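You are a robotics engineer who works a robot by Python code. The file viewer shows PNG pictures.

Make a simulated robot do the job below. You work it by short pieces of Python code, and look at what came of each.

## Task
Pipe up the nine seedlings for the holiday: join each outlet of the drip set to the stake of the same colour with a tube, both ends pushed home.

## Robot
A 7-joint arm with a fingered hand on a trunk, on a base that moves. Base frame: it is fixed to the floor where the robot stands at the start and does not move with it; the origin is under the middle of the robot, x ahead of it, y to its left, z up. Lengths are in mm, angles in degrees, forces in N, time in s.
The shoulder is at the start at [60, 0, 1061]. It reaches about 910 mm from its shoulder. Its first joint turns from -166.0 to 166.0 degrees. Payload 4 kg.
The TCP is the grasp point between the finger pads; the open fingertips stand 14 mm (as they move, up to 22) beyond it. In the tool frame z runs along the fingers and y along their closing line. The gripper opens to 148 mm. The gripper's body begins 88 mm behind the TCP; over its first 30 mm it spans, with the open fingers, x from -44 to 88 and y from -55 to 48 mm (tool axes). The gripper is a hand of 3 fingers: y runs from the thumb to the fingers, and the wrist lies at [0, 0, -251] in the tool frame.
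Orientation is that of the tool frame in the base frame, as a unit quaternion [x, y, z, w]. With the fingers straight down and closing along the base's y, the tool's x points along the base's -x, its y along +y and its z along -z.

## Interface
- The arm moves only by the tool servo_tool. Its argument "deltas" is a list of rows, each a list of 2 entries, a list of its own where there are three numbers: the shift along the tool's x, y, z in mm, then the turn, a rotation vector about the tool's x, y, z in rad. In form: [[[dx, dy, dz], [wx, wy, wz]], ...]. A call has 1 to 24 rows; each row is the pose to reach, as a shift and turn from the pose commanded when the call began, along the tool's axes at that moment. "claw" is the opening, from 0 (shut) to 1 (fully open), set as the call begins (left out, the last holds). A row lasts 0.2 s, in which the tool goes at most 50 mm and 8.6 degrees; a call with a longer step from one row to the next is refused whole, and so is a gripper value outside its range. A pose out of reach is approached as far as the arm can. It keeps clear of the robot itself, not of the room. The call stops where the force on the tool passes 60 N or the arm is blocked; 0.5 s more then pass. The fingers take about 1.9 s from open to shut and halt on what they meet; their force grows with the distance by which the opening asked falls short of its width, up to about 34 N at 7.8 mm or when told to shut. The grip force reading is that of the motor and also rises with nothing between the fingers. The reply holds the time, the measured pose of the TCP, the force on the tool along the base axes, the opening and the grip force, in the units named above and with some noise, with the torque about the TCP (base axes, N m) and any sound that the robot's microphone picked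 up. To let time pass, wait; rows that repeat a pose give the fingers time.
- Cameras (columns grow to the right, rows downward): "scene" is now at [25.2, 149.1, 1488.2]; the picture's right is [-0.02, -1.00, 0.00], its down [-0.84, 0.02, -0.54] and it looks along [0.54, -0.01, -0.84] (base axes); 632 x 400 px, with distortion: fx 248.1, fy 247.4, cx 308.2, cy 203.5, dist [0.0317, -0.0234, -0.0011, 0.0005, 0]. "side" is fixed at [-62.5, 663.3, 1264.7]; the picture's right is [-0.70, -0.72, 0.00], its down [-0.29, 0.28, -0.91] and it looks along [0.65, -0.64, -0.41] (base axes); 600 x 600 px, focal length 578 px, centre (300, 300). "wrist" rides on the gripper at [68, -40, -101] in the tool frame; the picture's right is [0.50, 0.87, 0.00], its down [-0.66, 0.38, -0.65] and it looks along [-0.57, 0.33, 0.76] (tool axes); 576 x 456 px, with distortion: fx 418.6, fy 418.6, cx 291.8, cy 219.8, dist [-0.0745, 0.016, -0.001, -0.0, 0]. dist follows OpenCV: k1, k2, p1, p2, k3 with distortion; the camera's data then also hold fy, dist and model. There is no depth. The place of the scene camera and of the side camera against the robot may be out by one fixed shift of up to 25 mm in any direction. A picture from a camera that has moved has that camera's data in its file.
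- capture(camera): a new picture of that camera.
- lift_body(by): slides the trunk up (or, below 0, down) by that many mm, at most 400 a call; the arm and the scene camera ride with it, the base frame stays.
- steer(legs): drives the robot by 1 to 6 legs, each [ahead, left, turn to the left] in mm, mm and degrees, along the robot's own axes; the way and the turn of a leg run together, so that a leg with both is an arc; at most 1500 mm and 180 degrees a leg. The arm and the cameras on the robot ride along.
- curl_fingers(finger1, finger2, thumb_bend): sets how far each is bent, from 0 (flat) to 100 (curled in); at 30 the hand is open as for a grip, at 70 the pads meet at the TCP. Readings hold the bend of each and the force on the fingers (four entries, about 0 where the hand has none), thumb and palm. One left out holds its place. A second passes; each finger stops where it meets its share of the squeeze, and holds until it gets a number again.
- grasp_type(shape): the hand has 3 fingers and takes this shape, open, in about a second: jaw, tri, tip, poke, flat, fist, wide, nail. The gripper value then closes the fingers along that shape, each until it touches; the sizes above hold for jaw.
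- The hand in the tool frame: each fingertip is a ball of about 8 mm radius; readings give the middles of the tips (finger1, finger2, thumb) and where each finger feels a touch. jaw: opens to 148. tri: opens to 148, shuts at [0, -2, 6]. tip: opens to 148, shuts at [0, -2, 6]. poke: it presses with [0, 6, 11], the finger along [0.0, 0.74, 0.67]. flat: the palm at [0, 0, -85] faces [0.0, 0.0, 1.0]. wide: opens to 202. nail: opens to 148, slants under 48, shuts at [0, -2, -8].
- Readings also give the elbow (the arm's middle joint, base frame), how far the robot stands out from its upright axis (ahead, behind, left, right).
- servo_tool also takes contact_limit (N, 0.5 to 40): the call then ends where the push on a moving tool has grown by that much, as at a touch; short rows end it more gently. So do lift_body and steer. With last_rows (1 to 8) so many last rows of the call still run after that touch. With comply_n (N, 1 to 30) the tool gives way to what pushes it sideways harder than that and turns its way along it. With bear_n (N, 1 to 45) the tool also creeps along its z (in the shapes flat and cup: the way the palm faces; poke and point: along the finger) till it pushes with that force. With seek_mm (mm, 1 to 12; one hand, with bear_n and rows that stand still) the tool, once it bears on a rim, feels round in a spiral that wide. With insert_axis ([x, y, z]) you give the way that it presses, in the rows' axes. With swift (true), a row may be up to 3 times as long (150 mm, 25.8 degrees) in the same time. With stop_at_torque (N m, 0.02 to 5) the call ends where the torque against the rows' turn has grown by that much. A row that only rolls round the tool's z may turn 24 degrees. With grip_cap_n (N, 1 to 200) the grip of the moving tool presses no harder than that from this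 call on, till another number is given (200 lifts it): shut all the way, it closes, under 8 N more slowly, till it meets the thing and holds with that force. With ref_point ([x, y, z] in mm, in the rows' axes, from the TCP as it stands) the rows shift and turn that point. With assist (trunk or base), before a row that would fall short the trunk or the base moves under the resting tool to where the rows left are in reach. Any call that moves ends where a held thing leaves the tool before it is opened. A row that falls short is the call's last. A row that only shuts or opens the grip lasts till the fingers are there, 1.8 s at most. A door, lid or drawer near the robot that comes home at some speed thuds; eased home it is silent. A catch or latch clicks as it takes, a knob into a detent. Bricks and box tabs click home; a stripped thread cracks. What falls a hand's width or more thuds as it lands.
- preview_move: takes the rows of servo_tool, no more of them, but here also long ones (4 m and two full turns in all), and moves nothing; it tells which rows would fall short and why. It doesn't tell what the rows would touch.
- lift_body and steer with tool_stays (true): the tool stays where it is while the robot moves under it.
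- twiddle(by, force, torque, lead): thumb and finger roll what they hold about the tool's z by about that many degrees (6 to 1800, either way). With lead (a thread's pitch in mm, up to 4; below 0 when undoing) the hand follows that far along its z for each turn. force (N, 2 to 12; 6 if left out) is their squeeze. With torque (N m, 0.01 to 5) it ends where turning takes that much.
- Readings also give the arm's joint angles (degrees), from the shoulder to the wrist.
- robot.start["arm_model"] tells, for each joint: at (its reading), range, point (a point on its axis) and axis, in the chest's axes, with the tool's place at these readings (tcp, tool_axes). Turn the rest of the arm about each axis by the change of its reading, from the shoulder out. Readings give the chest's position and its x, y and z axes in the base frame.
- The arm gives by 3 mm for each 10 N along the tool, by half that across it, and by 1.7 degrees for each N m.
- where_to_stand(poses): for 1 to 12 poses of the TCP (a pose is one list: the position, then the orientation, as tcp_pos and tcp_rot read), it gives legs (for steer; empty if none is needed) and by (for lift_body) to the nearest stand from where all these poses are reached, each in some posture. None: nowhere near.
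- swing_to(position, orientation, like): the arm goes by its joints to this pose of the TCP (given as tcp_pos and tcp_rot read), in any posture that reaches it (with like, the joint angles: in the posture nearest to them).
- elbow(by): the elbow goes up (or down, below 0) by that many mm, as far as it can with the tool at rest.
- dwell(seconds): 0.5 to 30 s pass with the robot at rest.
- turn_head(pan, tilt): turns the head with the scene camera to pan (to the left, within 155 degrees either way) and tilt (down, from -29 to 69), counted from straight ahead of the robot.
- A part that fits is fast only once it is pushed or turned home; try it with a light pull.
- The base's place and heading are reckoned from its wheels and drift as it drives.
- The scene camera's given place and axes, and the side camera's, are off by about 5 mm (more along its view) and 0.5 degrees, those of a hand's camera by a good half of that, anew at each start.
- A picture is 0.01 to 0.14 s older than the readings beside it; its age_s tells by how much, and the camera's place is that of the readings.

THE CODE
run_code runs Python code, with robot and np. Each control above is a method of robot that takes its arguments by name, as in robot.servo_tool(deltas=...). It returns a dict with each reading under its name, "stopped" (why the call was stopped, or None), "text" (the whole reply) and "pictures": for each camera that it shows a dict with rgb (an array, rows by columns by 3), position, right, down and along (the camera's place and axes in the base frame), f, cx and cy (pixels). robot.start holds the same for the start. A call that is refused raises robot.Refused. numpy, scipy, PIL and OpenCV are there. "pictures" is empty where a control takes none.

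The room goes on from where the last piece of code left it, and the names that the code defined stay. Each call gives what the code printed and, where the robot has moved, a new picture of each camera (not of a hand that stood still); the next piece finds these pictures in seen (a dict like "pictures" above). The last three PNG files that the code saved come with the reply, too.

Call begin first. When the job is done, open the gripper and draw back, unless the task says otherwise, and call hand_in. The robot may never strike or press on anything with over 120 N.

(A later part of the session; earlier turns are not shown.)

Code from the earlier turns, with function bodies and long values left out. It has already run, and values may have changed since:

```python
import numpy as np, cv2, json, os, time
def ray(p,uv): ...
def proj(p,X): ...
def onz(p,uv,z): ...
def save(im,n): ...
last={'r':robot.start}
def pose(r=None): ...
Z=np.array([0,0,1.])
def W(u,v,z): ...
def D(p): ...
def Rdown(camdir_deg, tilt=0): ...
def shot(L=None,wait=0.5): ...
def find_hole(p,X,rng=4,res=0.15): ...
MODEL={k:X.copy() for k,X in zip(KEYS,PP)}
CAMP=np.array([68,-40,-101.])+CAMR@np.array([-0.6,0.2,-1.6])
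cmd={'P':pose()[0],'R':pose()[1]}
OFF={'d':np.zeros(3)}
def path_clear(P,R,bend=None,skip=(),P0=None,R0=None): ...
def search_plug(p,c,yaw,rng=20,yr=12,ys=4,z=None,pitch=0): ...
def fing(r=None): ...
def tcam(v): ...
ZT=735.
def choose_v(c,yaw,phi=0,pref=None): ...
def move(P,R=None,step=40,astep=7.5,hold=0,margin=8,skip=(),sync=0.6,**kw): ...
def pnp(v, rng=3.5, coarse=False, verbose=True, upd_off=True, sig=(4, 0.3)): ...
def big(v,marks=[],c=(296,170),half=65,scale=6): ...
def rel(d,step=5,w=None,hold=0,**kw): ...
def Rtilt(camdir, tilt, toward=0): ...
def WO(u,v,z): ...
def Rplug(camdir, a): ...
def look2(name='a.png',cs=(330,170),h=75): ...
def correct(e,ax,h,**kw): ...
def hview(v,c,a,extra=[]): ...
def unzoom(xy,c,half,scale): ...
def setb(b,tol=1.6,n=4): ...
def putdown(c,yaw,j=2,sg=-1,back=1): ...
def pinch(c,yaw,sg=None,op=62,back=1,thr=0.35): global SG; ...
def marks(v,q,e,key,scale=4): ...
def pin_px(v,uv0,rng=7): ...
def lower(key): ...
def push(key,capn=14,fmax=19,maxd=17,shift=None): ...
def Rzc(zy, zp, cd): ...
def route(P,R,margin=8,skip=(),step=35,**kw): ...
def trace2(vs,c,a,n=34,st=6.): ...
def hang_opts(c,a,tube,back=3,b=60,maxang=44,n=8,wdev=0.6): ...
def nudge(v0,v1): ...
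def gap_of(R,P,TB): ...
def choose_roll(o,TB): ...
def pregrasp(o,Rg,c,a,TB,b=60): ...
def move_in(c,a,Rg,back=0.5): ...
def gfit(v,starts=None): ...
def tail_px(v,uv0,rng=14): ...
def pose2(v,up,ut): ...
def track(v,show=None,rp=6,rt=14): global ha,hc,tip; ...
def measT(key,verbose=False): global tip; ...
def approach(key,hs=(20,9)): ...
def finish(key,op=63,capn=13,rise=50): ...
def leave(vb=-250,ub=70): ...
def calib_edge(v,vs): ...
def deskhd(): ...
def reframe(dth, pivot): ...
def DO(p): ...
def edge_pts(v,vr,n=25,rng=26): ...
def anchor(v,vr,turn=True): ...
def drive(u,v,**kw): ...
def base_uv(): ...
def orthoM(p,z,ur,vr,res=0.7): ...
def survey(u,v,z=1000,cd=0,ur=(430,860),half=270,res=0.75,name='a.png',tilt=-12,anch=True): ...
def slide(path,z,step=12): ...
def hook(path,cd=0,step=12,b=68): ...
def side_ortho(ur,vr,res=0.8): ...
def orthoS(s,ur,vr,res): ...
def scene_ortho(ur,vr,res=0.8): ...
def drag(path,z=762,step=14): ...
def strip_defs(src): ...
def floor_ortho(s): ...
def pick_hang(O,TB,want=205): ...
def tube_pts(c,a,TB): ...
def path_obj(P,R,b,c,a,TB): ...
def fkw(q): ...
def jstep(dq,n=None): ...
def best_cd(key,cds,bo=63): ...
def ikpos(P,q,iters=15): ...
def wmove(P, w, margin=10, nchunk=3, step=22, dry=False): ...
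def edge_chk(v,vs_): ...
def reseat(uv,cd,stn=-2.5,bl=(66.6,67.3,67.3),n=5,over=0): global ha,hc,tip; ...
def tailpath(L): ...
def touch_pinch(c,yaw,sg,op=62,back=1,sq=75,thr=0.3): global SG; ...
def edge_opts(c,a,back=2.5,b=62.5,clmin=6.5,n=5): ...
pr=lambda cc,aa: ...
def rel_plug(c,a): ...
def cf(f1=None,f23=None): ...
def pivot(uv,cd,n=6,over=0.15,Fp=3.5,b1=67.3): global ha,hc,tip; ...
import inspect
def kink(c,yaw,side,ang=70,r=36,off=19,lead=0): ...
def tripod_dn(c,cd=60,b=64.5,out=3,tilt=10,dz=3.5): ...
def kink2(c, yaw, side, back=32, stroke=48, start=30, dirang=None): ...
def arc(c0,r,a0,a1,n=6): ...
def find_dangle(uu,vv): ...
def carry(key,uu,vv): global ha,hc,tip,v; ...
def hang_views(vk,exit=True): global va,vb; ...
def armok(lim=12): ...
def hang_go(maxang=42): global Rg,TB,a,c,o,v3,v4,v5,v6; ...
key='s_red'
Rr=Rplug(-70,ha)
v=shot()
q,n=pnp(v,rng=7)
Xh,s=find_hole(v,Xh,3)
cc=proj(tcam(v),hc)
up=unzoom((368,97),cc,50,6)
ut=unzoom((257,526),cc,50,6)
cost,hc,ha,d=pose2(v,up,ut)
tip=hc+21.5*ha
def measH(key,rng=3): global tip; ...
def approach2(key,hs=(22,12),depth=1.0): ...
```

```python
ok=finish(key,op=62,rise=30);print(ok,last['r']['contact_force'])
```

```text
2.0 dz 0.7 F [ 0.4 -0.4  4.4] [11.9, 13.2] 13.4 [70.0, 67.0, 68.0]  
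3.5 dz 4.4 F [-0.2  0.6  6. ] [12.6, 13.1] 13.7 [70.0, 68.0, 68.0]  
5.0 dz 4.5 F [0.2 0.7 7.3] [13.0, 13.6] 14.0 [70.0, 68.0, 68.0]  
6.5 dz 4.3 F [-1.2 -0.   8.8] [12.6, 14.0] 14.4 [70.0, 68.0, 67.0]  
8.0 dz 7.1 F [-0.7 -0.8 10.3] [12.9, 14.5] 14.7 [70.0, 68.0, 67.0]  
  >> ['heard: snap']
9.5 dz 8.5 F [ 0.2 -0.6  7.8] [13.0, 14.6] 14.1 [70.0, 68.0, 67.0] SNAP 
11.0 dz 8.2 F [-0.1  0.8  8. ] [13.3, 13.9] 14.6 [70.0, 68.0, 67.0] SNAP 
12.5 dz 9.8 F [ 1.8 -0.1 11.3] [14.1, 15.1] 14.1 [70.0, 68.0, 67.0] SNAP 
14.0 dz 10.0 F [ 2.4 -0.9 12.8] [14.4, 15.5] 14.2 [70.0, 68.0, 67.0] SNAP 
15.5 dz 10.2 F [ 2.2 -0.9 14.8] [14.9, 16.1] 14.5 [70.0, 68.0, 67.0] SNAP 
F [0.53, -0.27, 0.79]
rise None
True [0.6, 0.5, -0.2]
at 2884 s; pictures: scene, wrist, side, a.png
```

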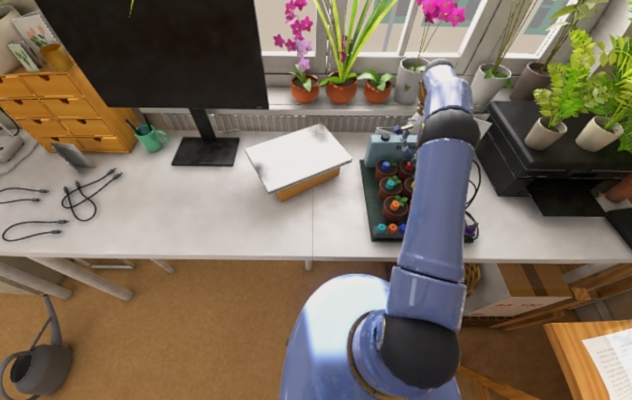

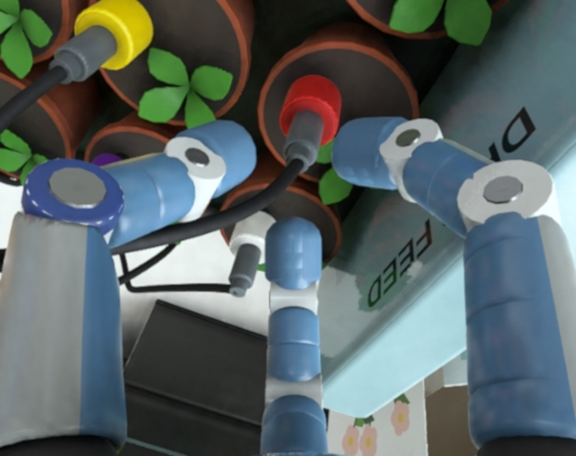

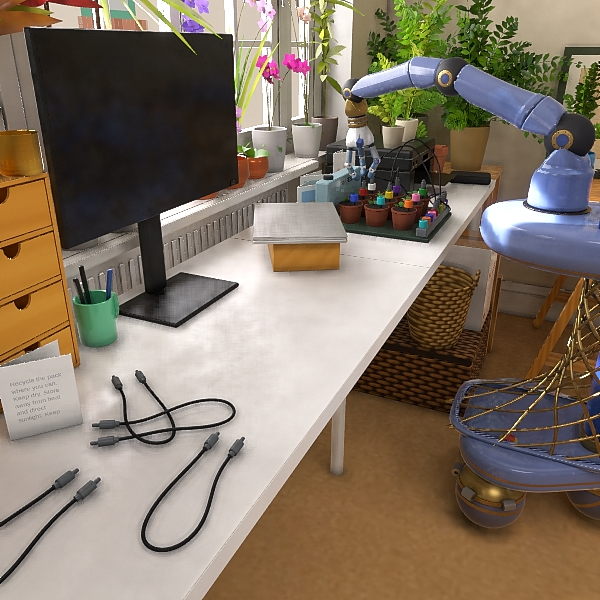

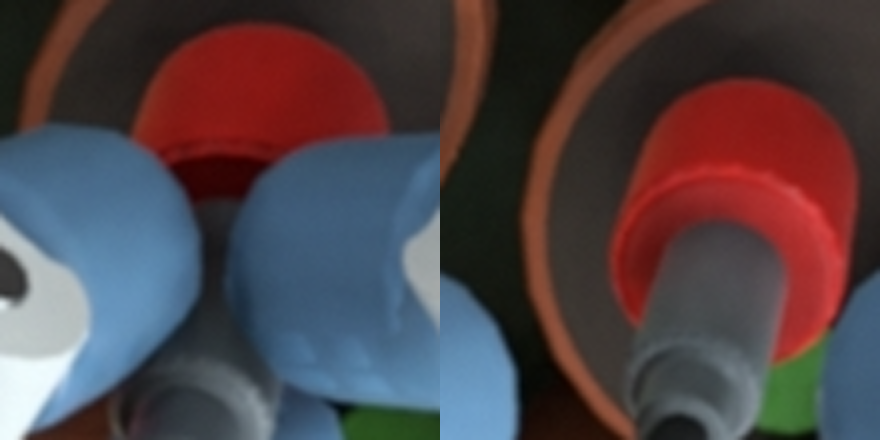

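```python
print(path_clear(cmd['P']+W(-10,10,120),cmd['R']))
r=rel(W(-10,10,120),step=12,contact_limit=4);print(r['stopped'],DO(pose()[0]))
v=shot();look2('b.png')
```

```text
(21.5, 's_red', 'f0_2')
None [  754.92 -1066.36  1006.8 ]
at 2890 s; pictures: scene, wrist, side, b.png
```

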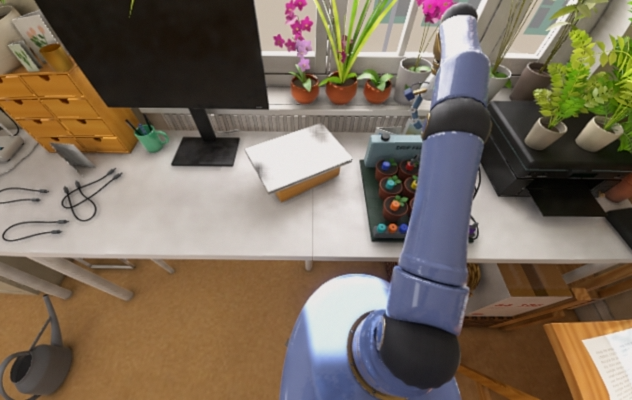

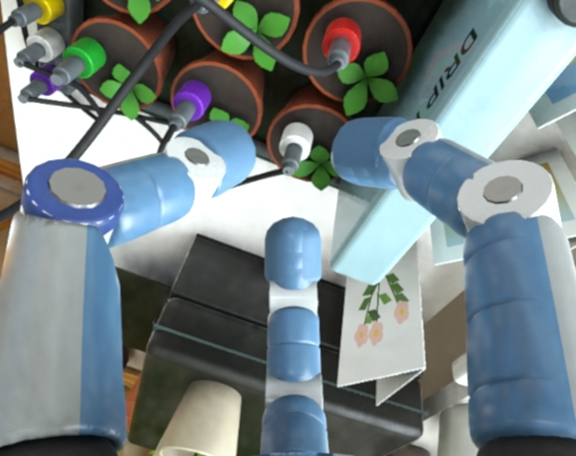

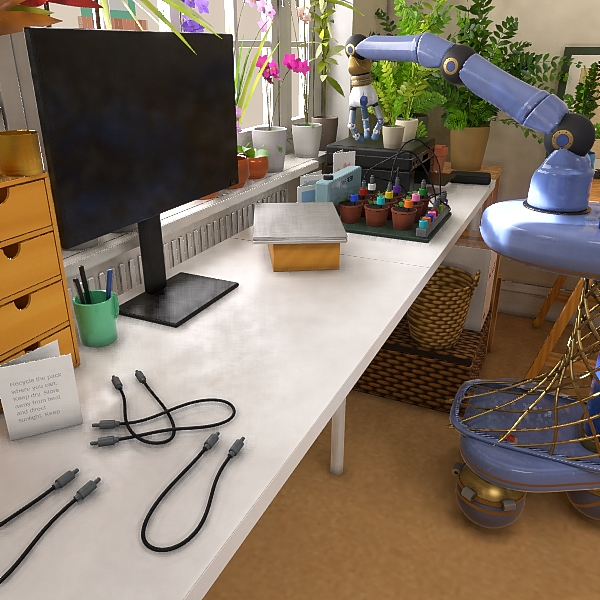

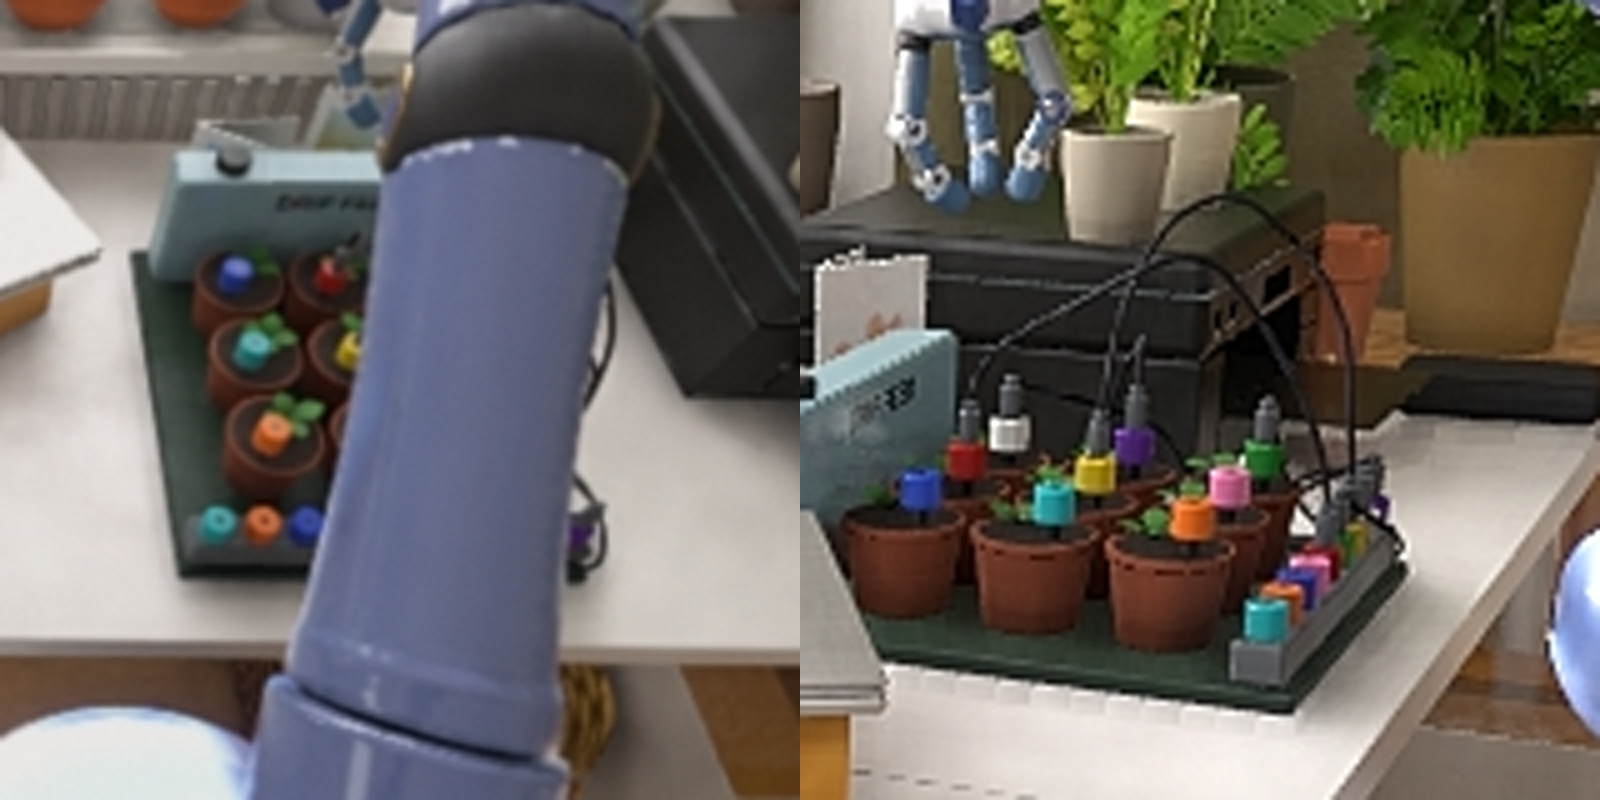

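```python
move(WO(700,-980,1050),Rdown(-30));move(WO(540,-930,1060),Rdown(0))
drive(40,-880);drive(60,-90);setb([40]*3)
p=survey(490,60,z=1000,ur=(420,900),half=320,res=0.8);print(base_uv(),D(OFF['d']))
```

```text
base [  74.13 -866.76] 17.1 None
base [102.23 -63.7 ] 16.3 None
edge du 17.7 dth -0.6 inl 20 21
[ 53.91 -94.99] [49.77 21.16  0.  ]
at 2905 s; pictures: scene, wrist, side, a.png
```

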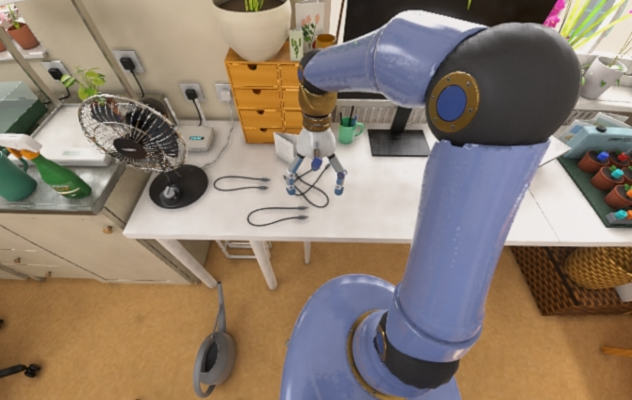

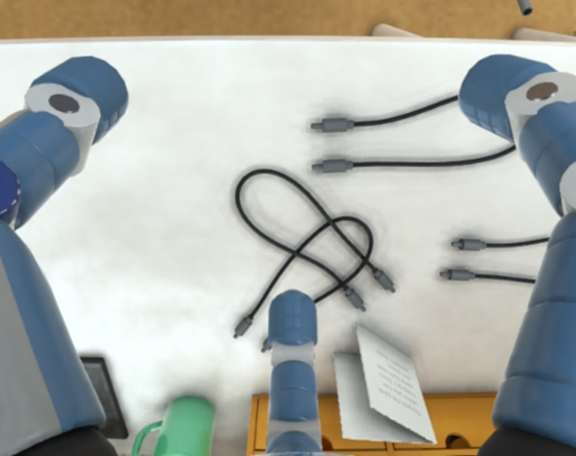

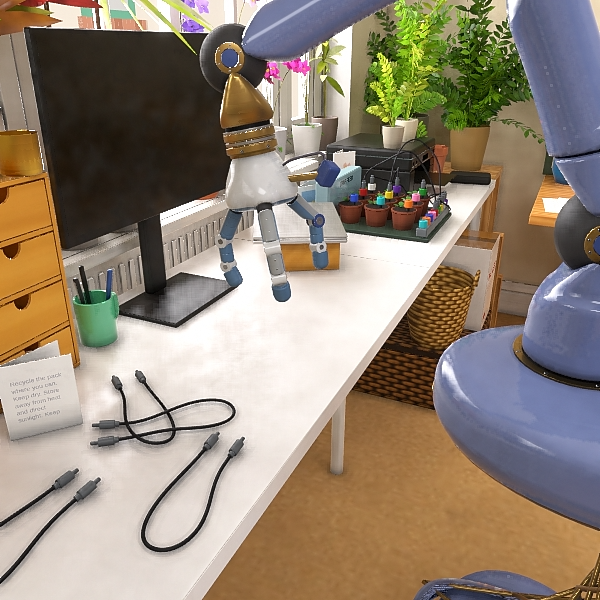

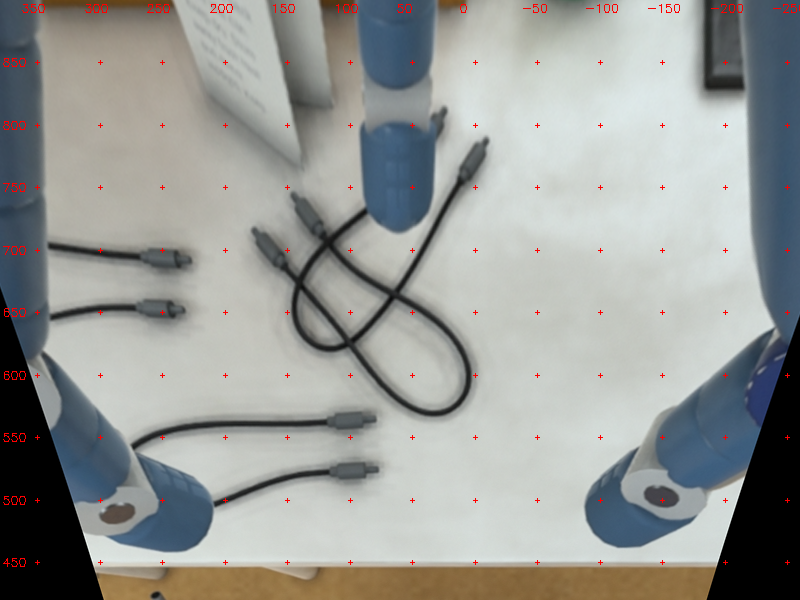

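```python
move(WO(620,95,800),Rtilt(0,-5));p=shot()
im=orthoM(p,ZT+4,(590,760),(10,190),res=0.2);im=(255*(im/255.)**0.55).astype('u1');save(im,'a.png')
```

```text
at 2907 s; pictures: scene, wrist, side, a.png
```

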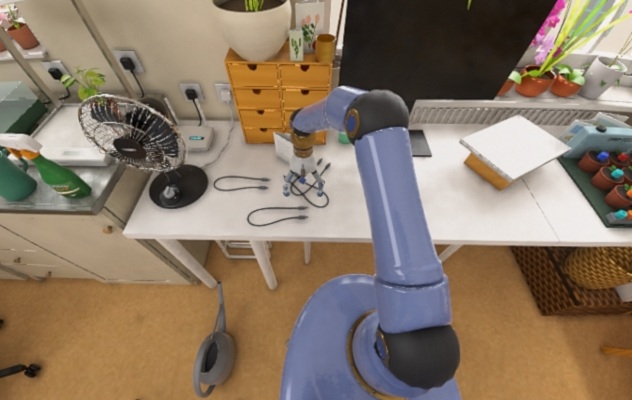

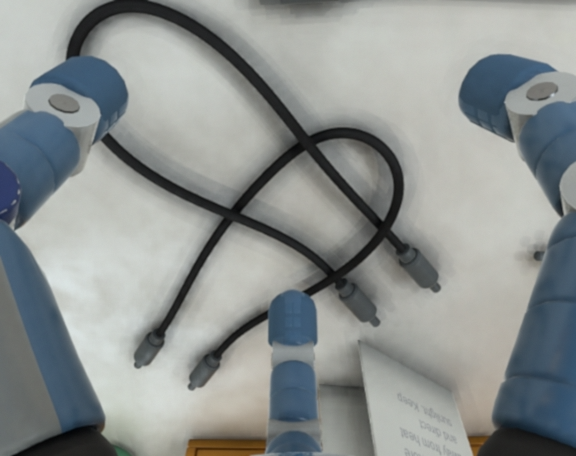

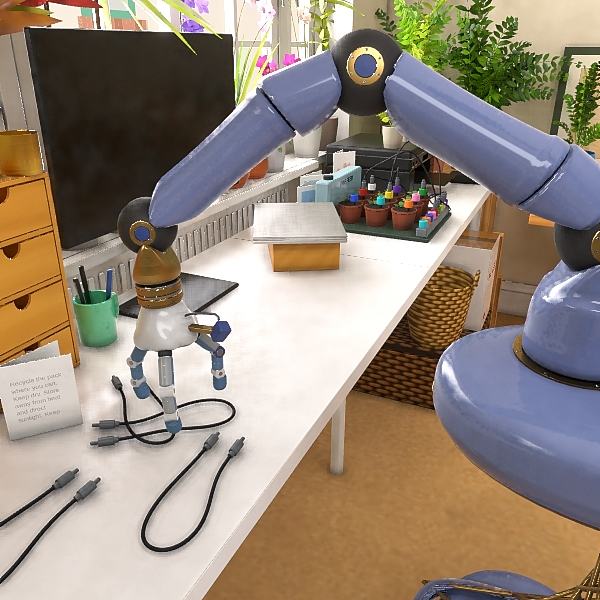

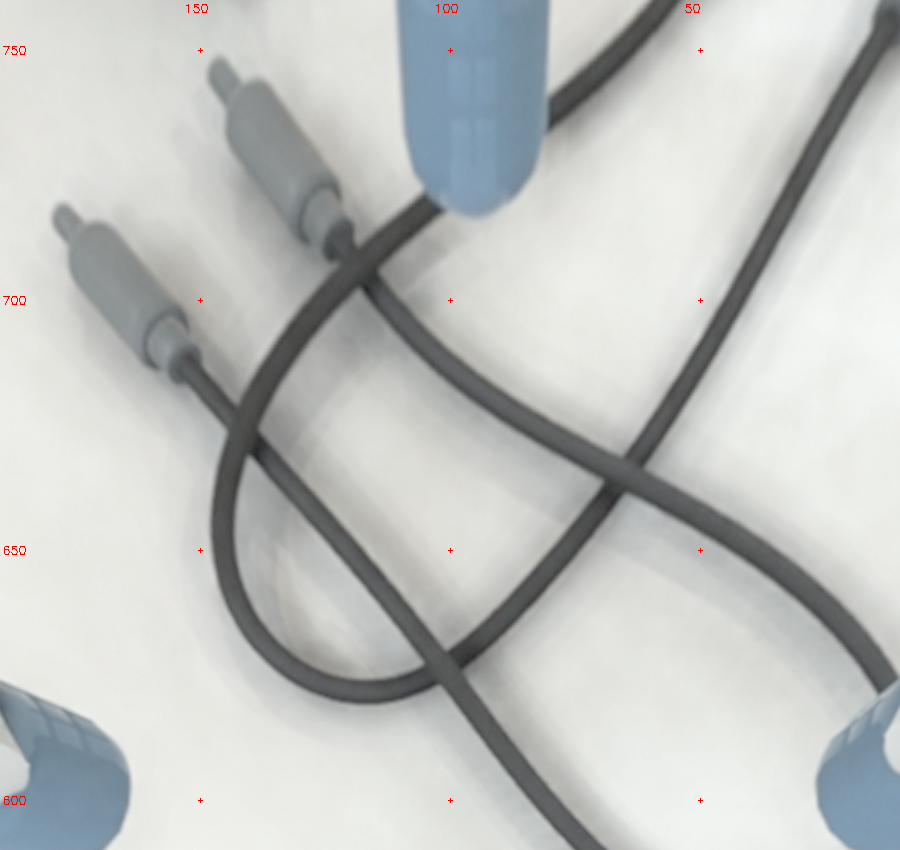

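```python
hook([(612,42),(570,10),(545,-60),(555,-170)],cd=0,step=10)
setb([40]*3);p=survey(490,-20,z=1000,ur=(420,900),half=320,res=0.8)
```

```text
touch z 749.7
edge du -3.3 dth -0.01 inl 18 20
at 2928 s; pictures: scene, wrist, side, a.png
```

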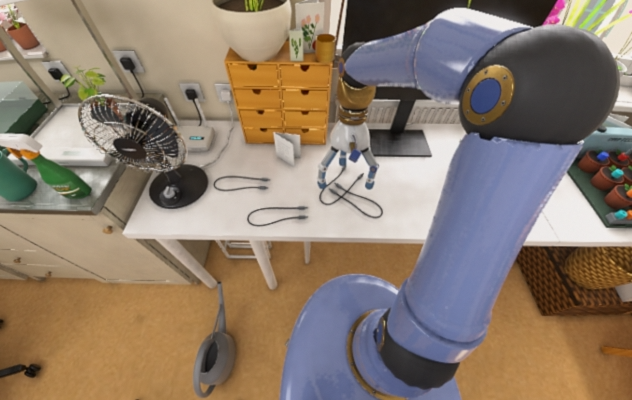

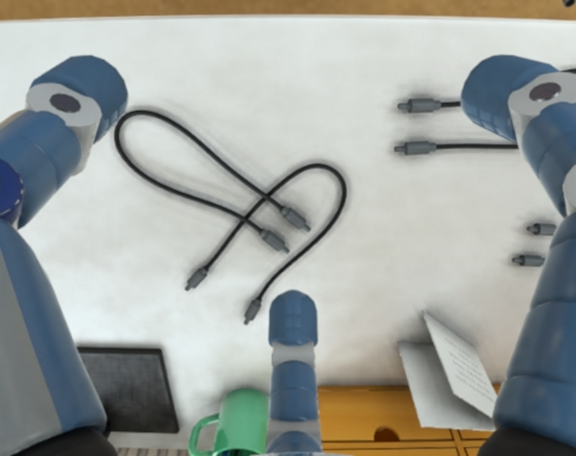

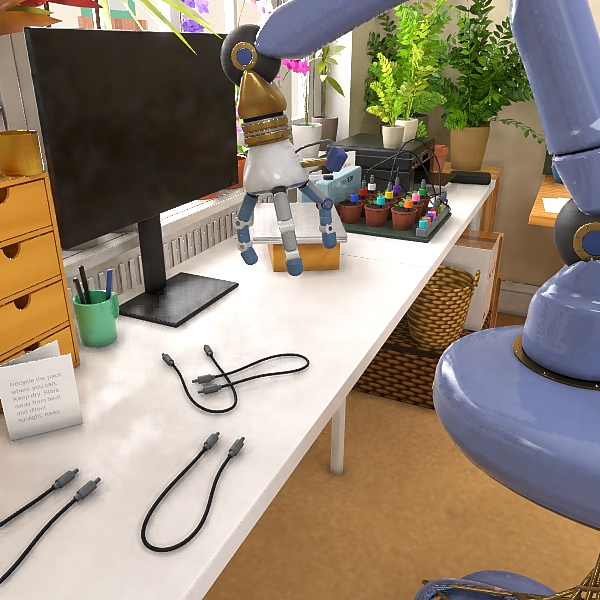

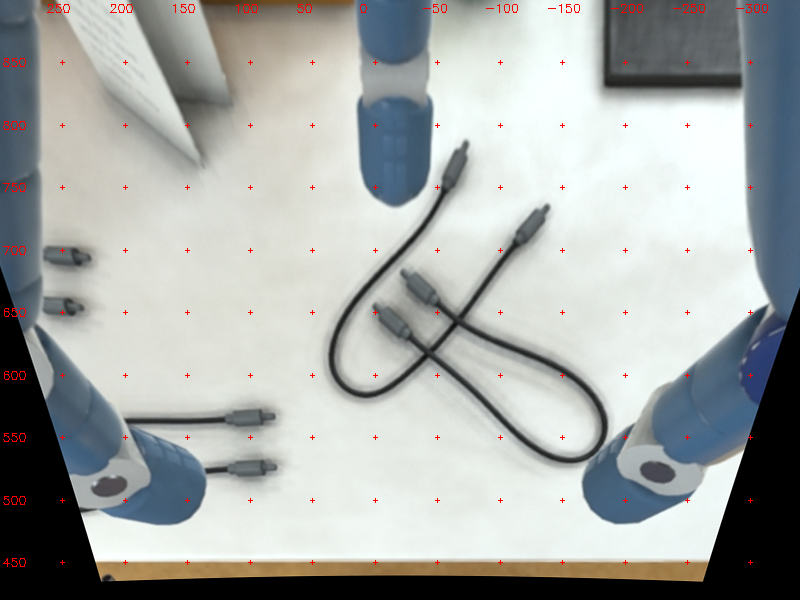

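```python
hook([(568,-145),(562,-200),(560,-320)],cd=0,step=12)
setb([40]*3);p=survey(490,-130,z=1000,ur=(420,900),half=320,res=0.8)
```

```text
touch z 749.5
edge du 2.5 dth 0.04 inl 21 22
at 2949 s; pictures: scene, wrist, side, a.png
```

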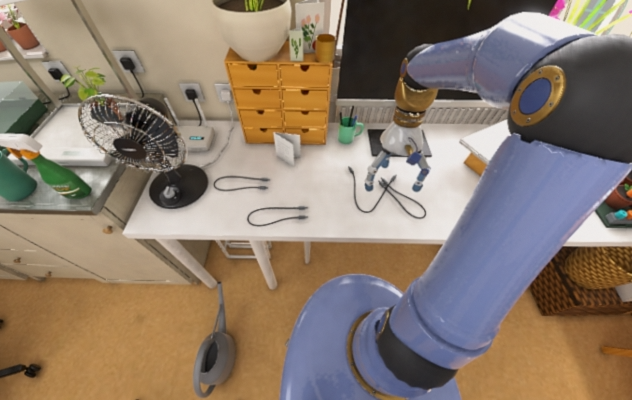

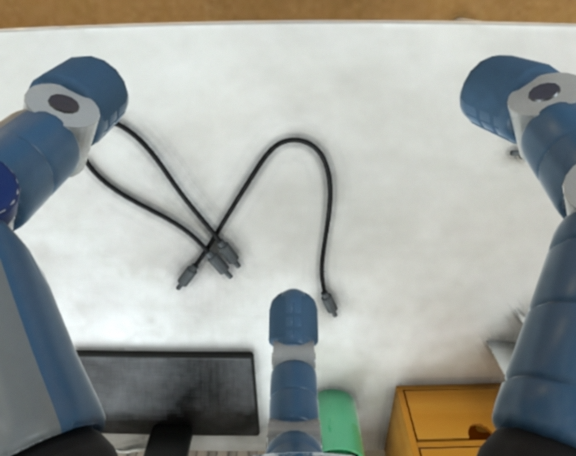

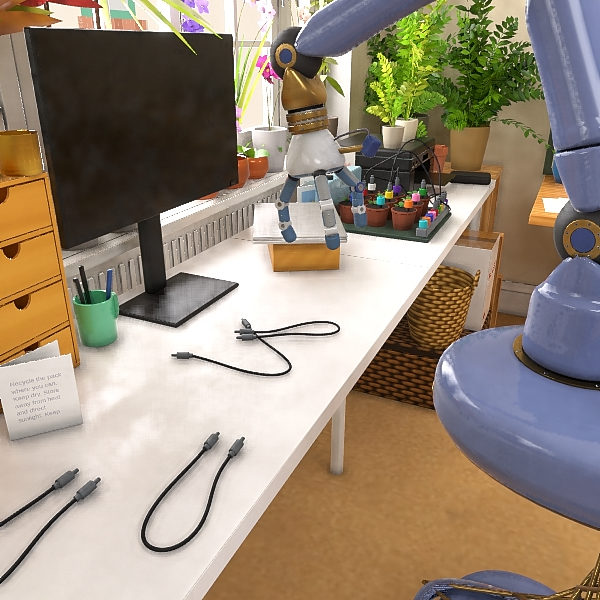

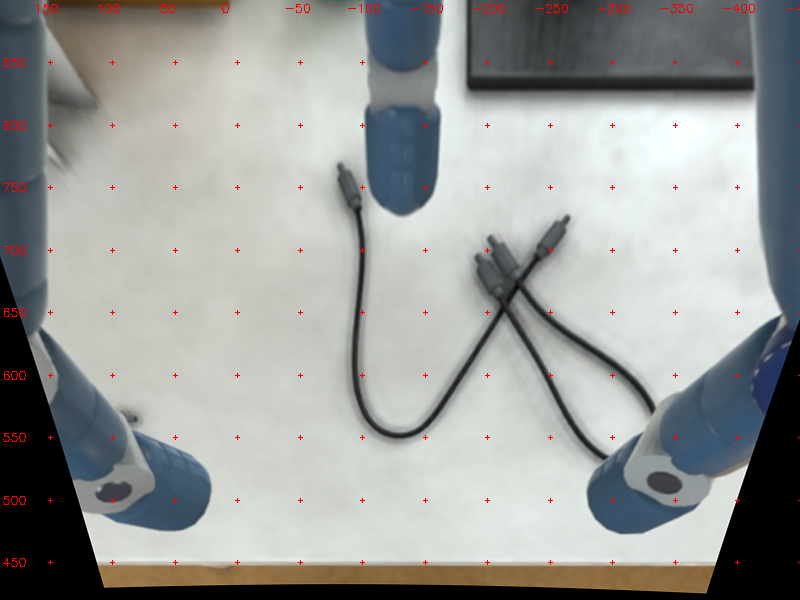

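```python
hook([(590,-127),(560,-100),(535,-40),(530,0)],cd=0,step=12)
setb([40]*3);p=survey(490,-130,z=1000,ur=(420,900),half=320,res=0.8)
```

```text
touch z 750.5
edge du 0.5 dth -0.17 inl 18 22
at 2969 s; pictures: scene, wrist, side, a.png
```

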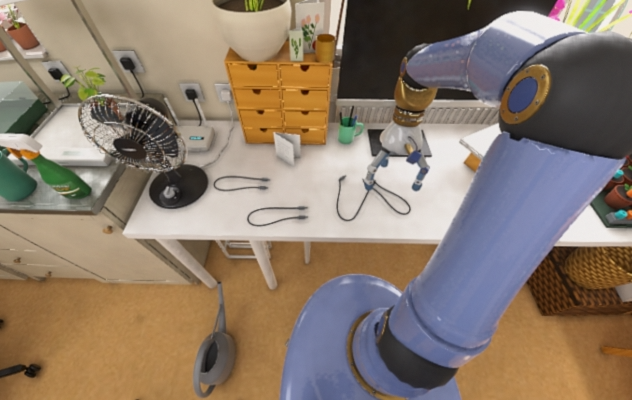

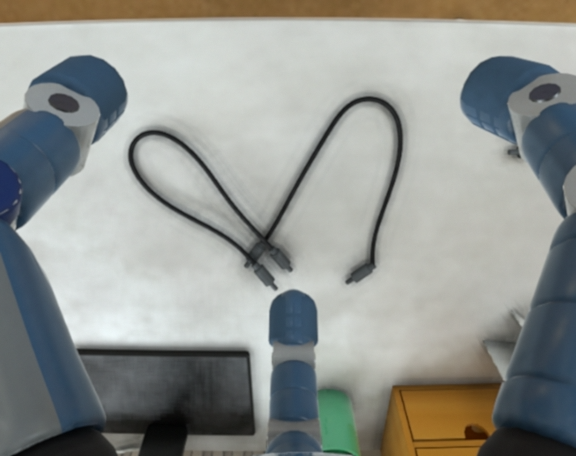

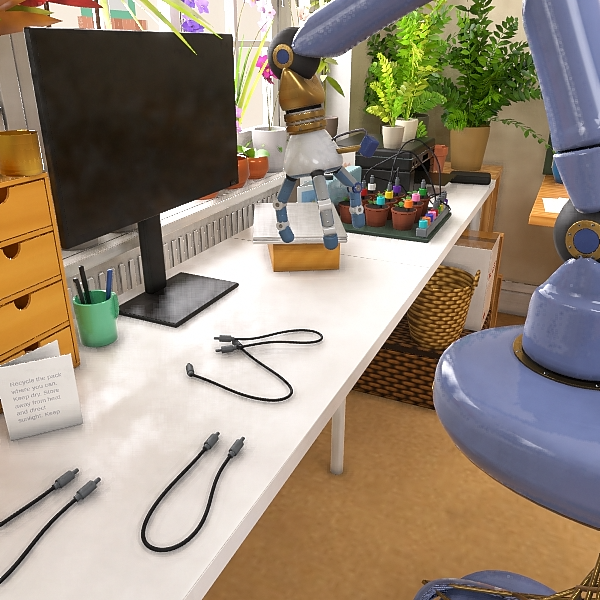

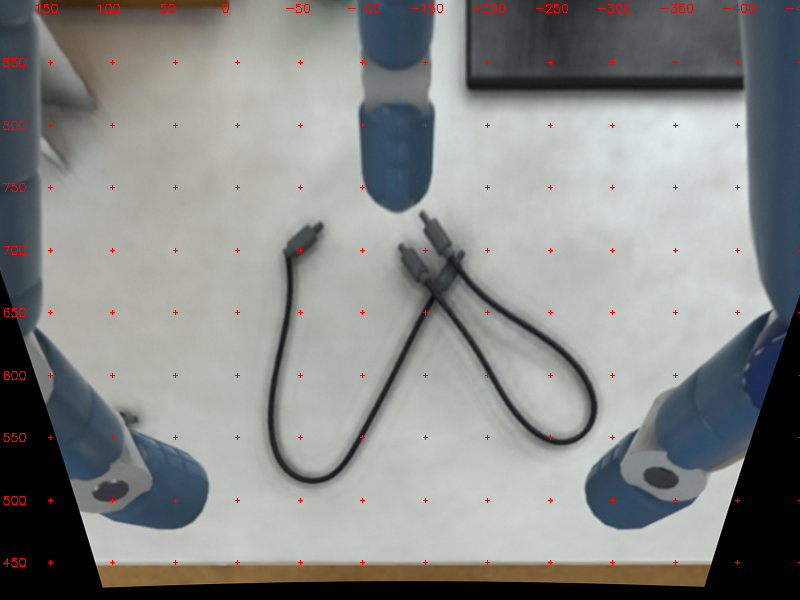

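```python
hook([(552,-63),(580,-10),(635,50),(655,150)],cd=0,step=25)
setb([40]*3);p=survey(490,-130,z=1000,ur=(420,900),half=320,res=0.8)
```

```text
touch z 750.7
edge du 0.8 dth 0.1 inl 19 21
at 2990 s; pictures: scene, wrist, side, a.png
```

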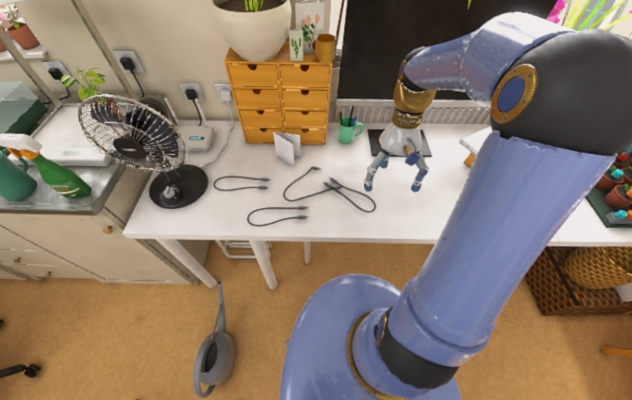

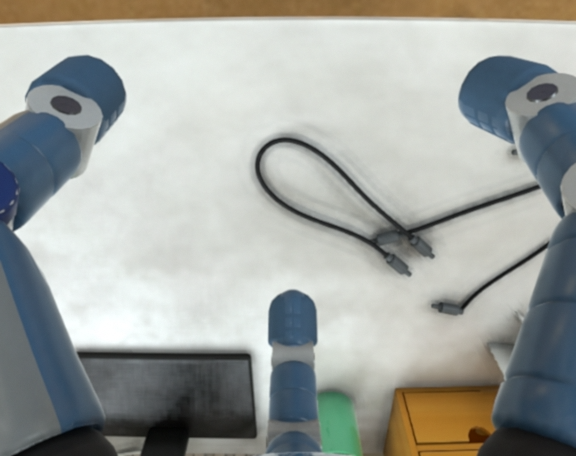

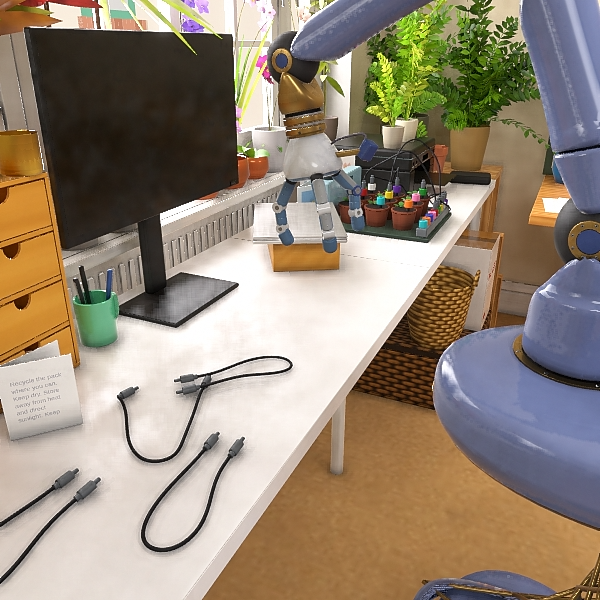

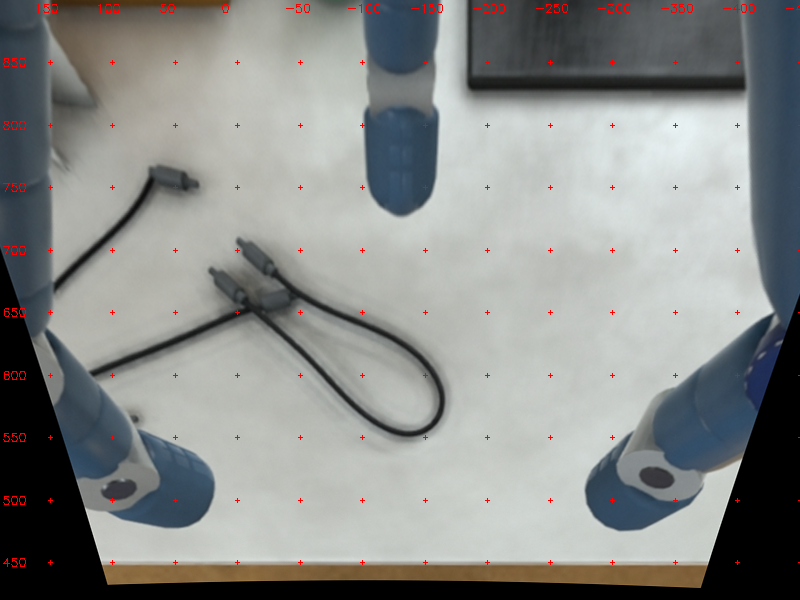

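```python
move(WO(625,-10,830),Rtilt(0,-5));p=shot()
f=search_plug(p,WO(668,7,742),48,rng=14,yr=12);print(DO(f[0]),f[1:])
save(orthoM(p,ZT+5,(600,760),(-90,90),res=0.25),'a.png')
for o in choose_v(f[0],f[1]):
    if o[0]==2: print(o)
```

```text
[668.21   5.4  742.  ] (np.float64(47.95460691208319), np.float64(0.0), np.float64(0.5788049697875977))
(2, 1, 168, 168, (64.2, 'card', 'palm'), array([  24.,   81.,   67.,   74.,  -74.,   71., -172.]), np.float64(33.2))
(2, -1, 13, -12, (80.2, 'card', 'palm'), array([ -6.,  58.,   4.,  78.,  -5.,  44., -36.]), np.float64(0.0))
at 2993 s; pictures: scene, wrist, side, a.png
```

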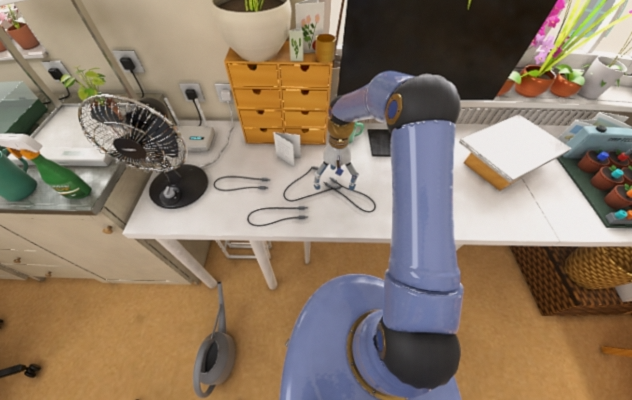

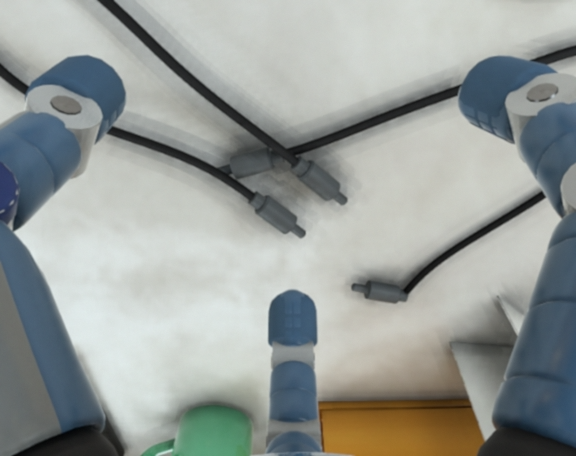

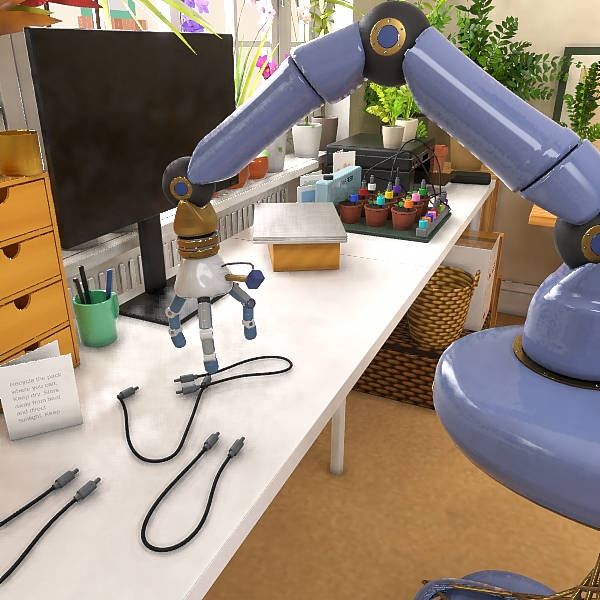

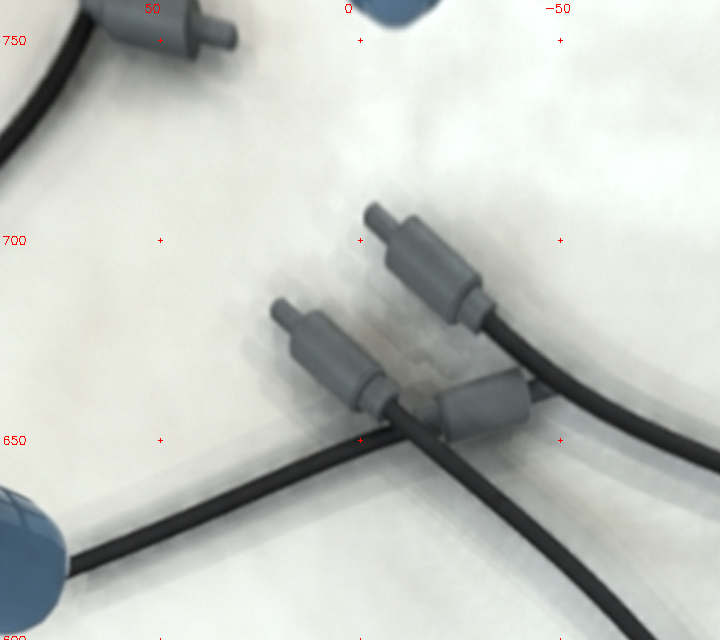

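```python
c_,y_,R_=pinch(WO(669,5.5,741),48,sg=-1,op=64,back=0,thr=0.3)
drag([(669,5,48)],z=800);drag([(660,-80,55),(640,-190,65)],z=800);fing()
save(side_ortho((400,850),(-450,150),0.8),'b.png')
```

```text
plug [718.96  26.41 741.  ] [48.21  0.    0.33] shift [-0.33 -0.63  0.  ]
touch dz 0.2
  bend [71.0, 67.0, 100.0] tips [[5.0, 0.1, 5.2], [-12.6, 5.8, 5.8], [0.5, 25.7, -41.3]] touch [[2.8, 0.7, 4.9], [-9.1, 5.3, 6.0], None] ff [4.6, 4.7, 0.0, 0.1, 0.0, 0.0] F [-0.9, -0.4, -0.8] gf 4.9
  bend [71.0, 67.0, 100.0] tips [[5.0, 0.1, 5.2], [-12.6, 5.8, 5.8], [0.5, 25.7, -41.3]] touch [[2.8, 1.3, 5.2], [-8.7, 4.7, 6.1], None] ff [4.6, 4.7, 0.0, 0.0, 0.1, 0.0] F [-0.4, -0.3, -0.4] gf 4.6
at 3016 s; pictures: scene, wrist, side, a.png, b.png
```

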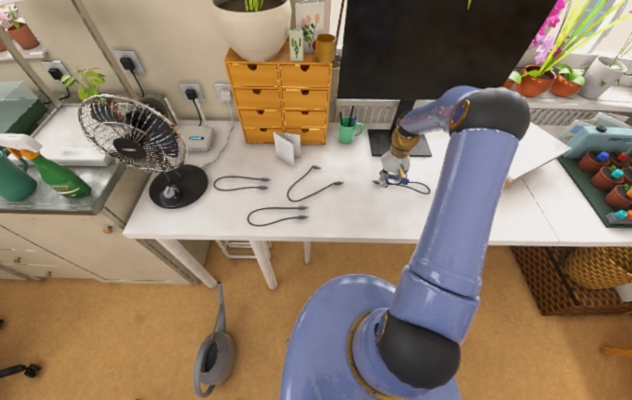

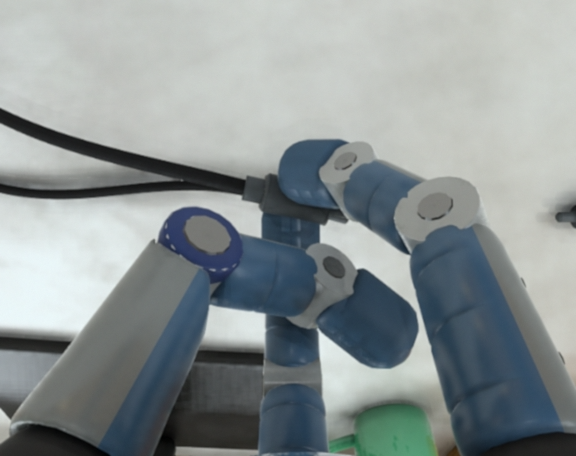

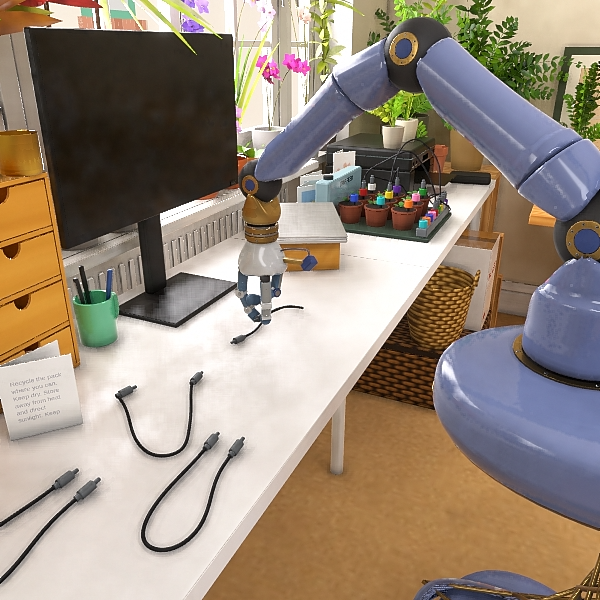

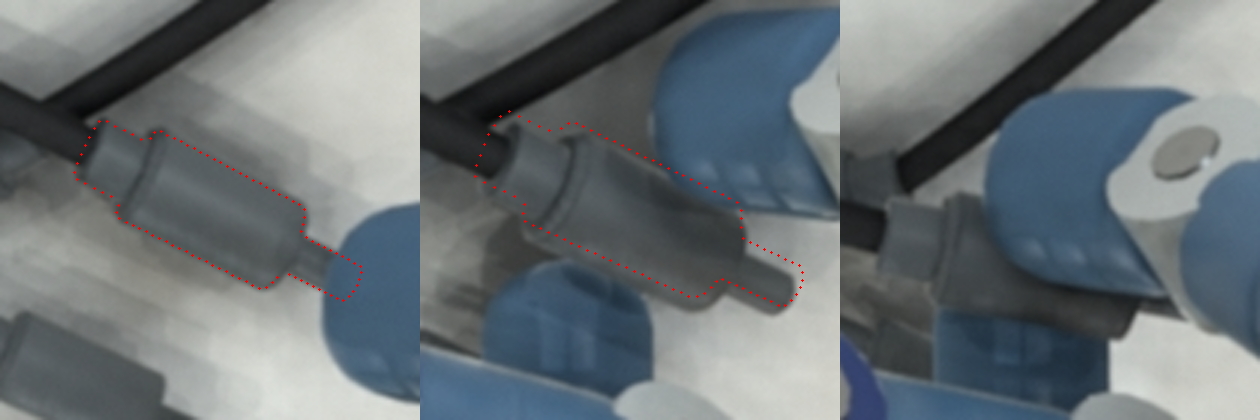

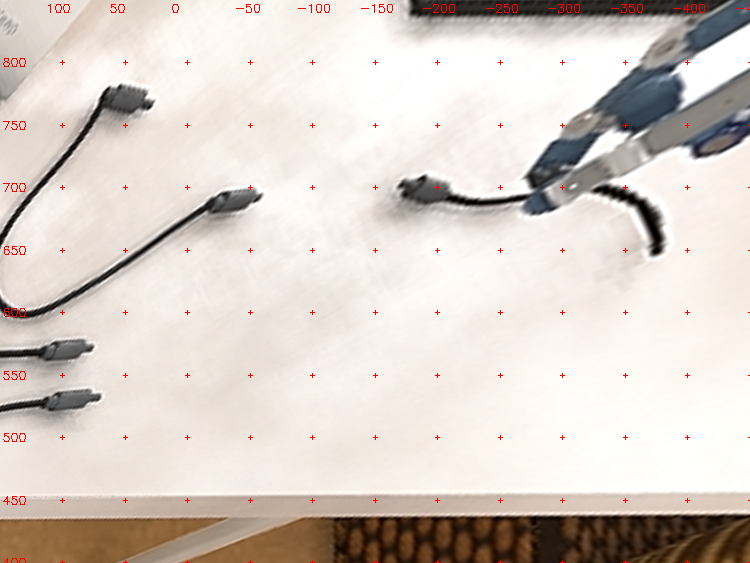

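```python
drag([(605,-185,72)],z=765)
putdown(WO(605,-185,741),72,sg=-1,back=0);setb([45,45,100]);setb([40]*3)
p=survey(490,-170,z=960,ur=(420,900),half=280,res=0.7)
```

```text
edge du -0.9 dth -0.01 inl 18 18
at 3030 s; pictures: scene, wrist, side, a.png
```

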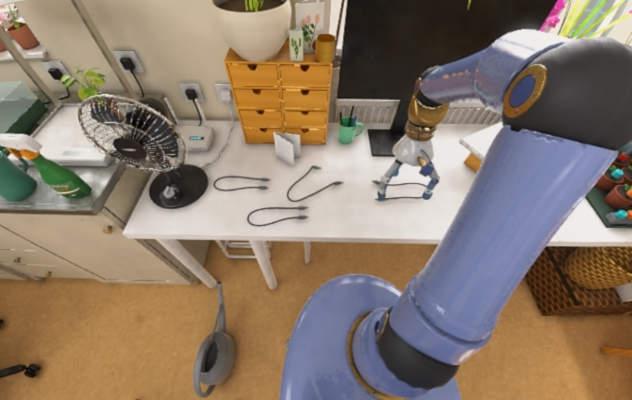

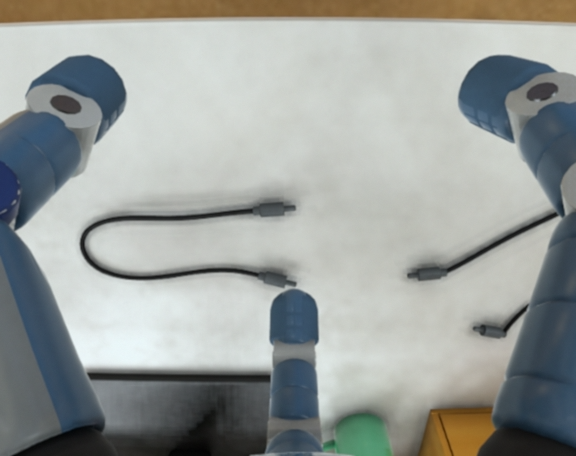

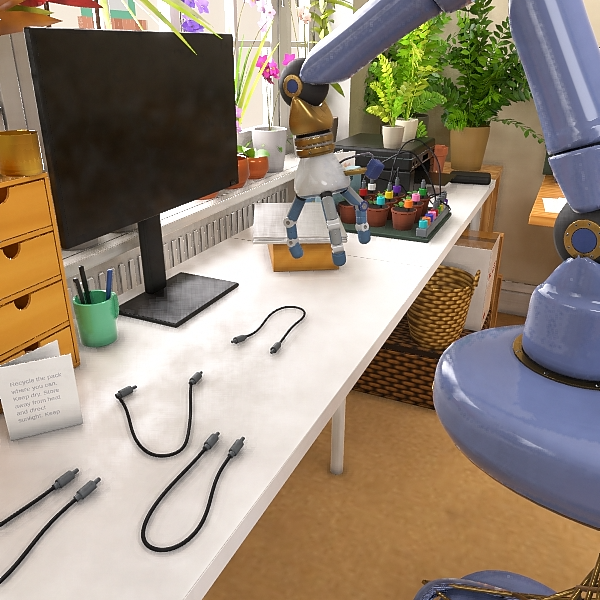

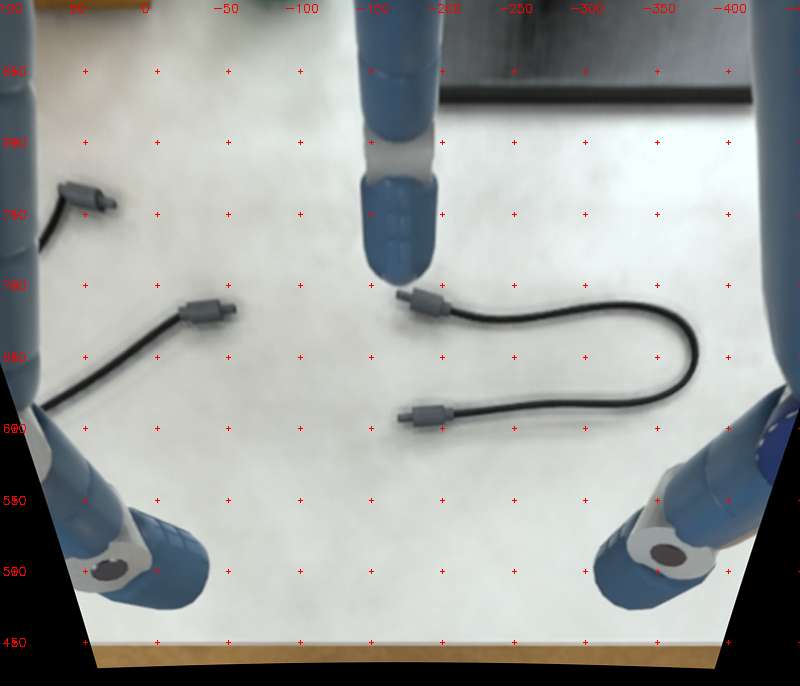

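```python
hook(arc((610,-208),125,260,303),cd=0,step=6)
setb([40]*3);p=survey(490,-120,z=960,ur=(420,900),half=280,res=0.7)
```

```text
touch z 750.8
edge du 0.3 dth -0.06 inl 13 17
at 3053 s; pictures: scene, wrist, side, a.png
```

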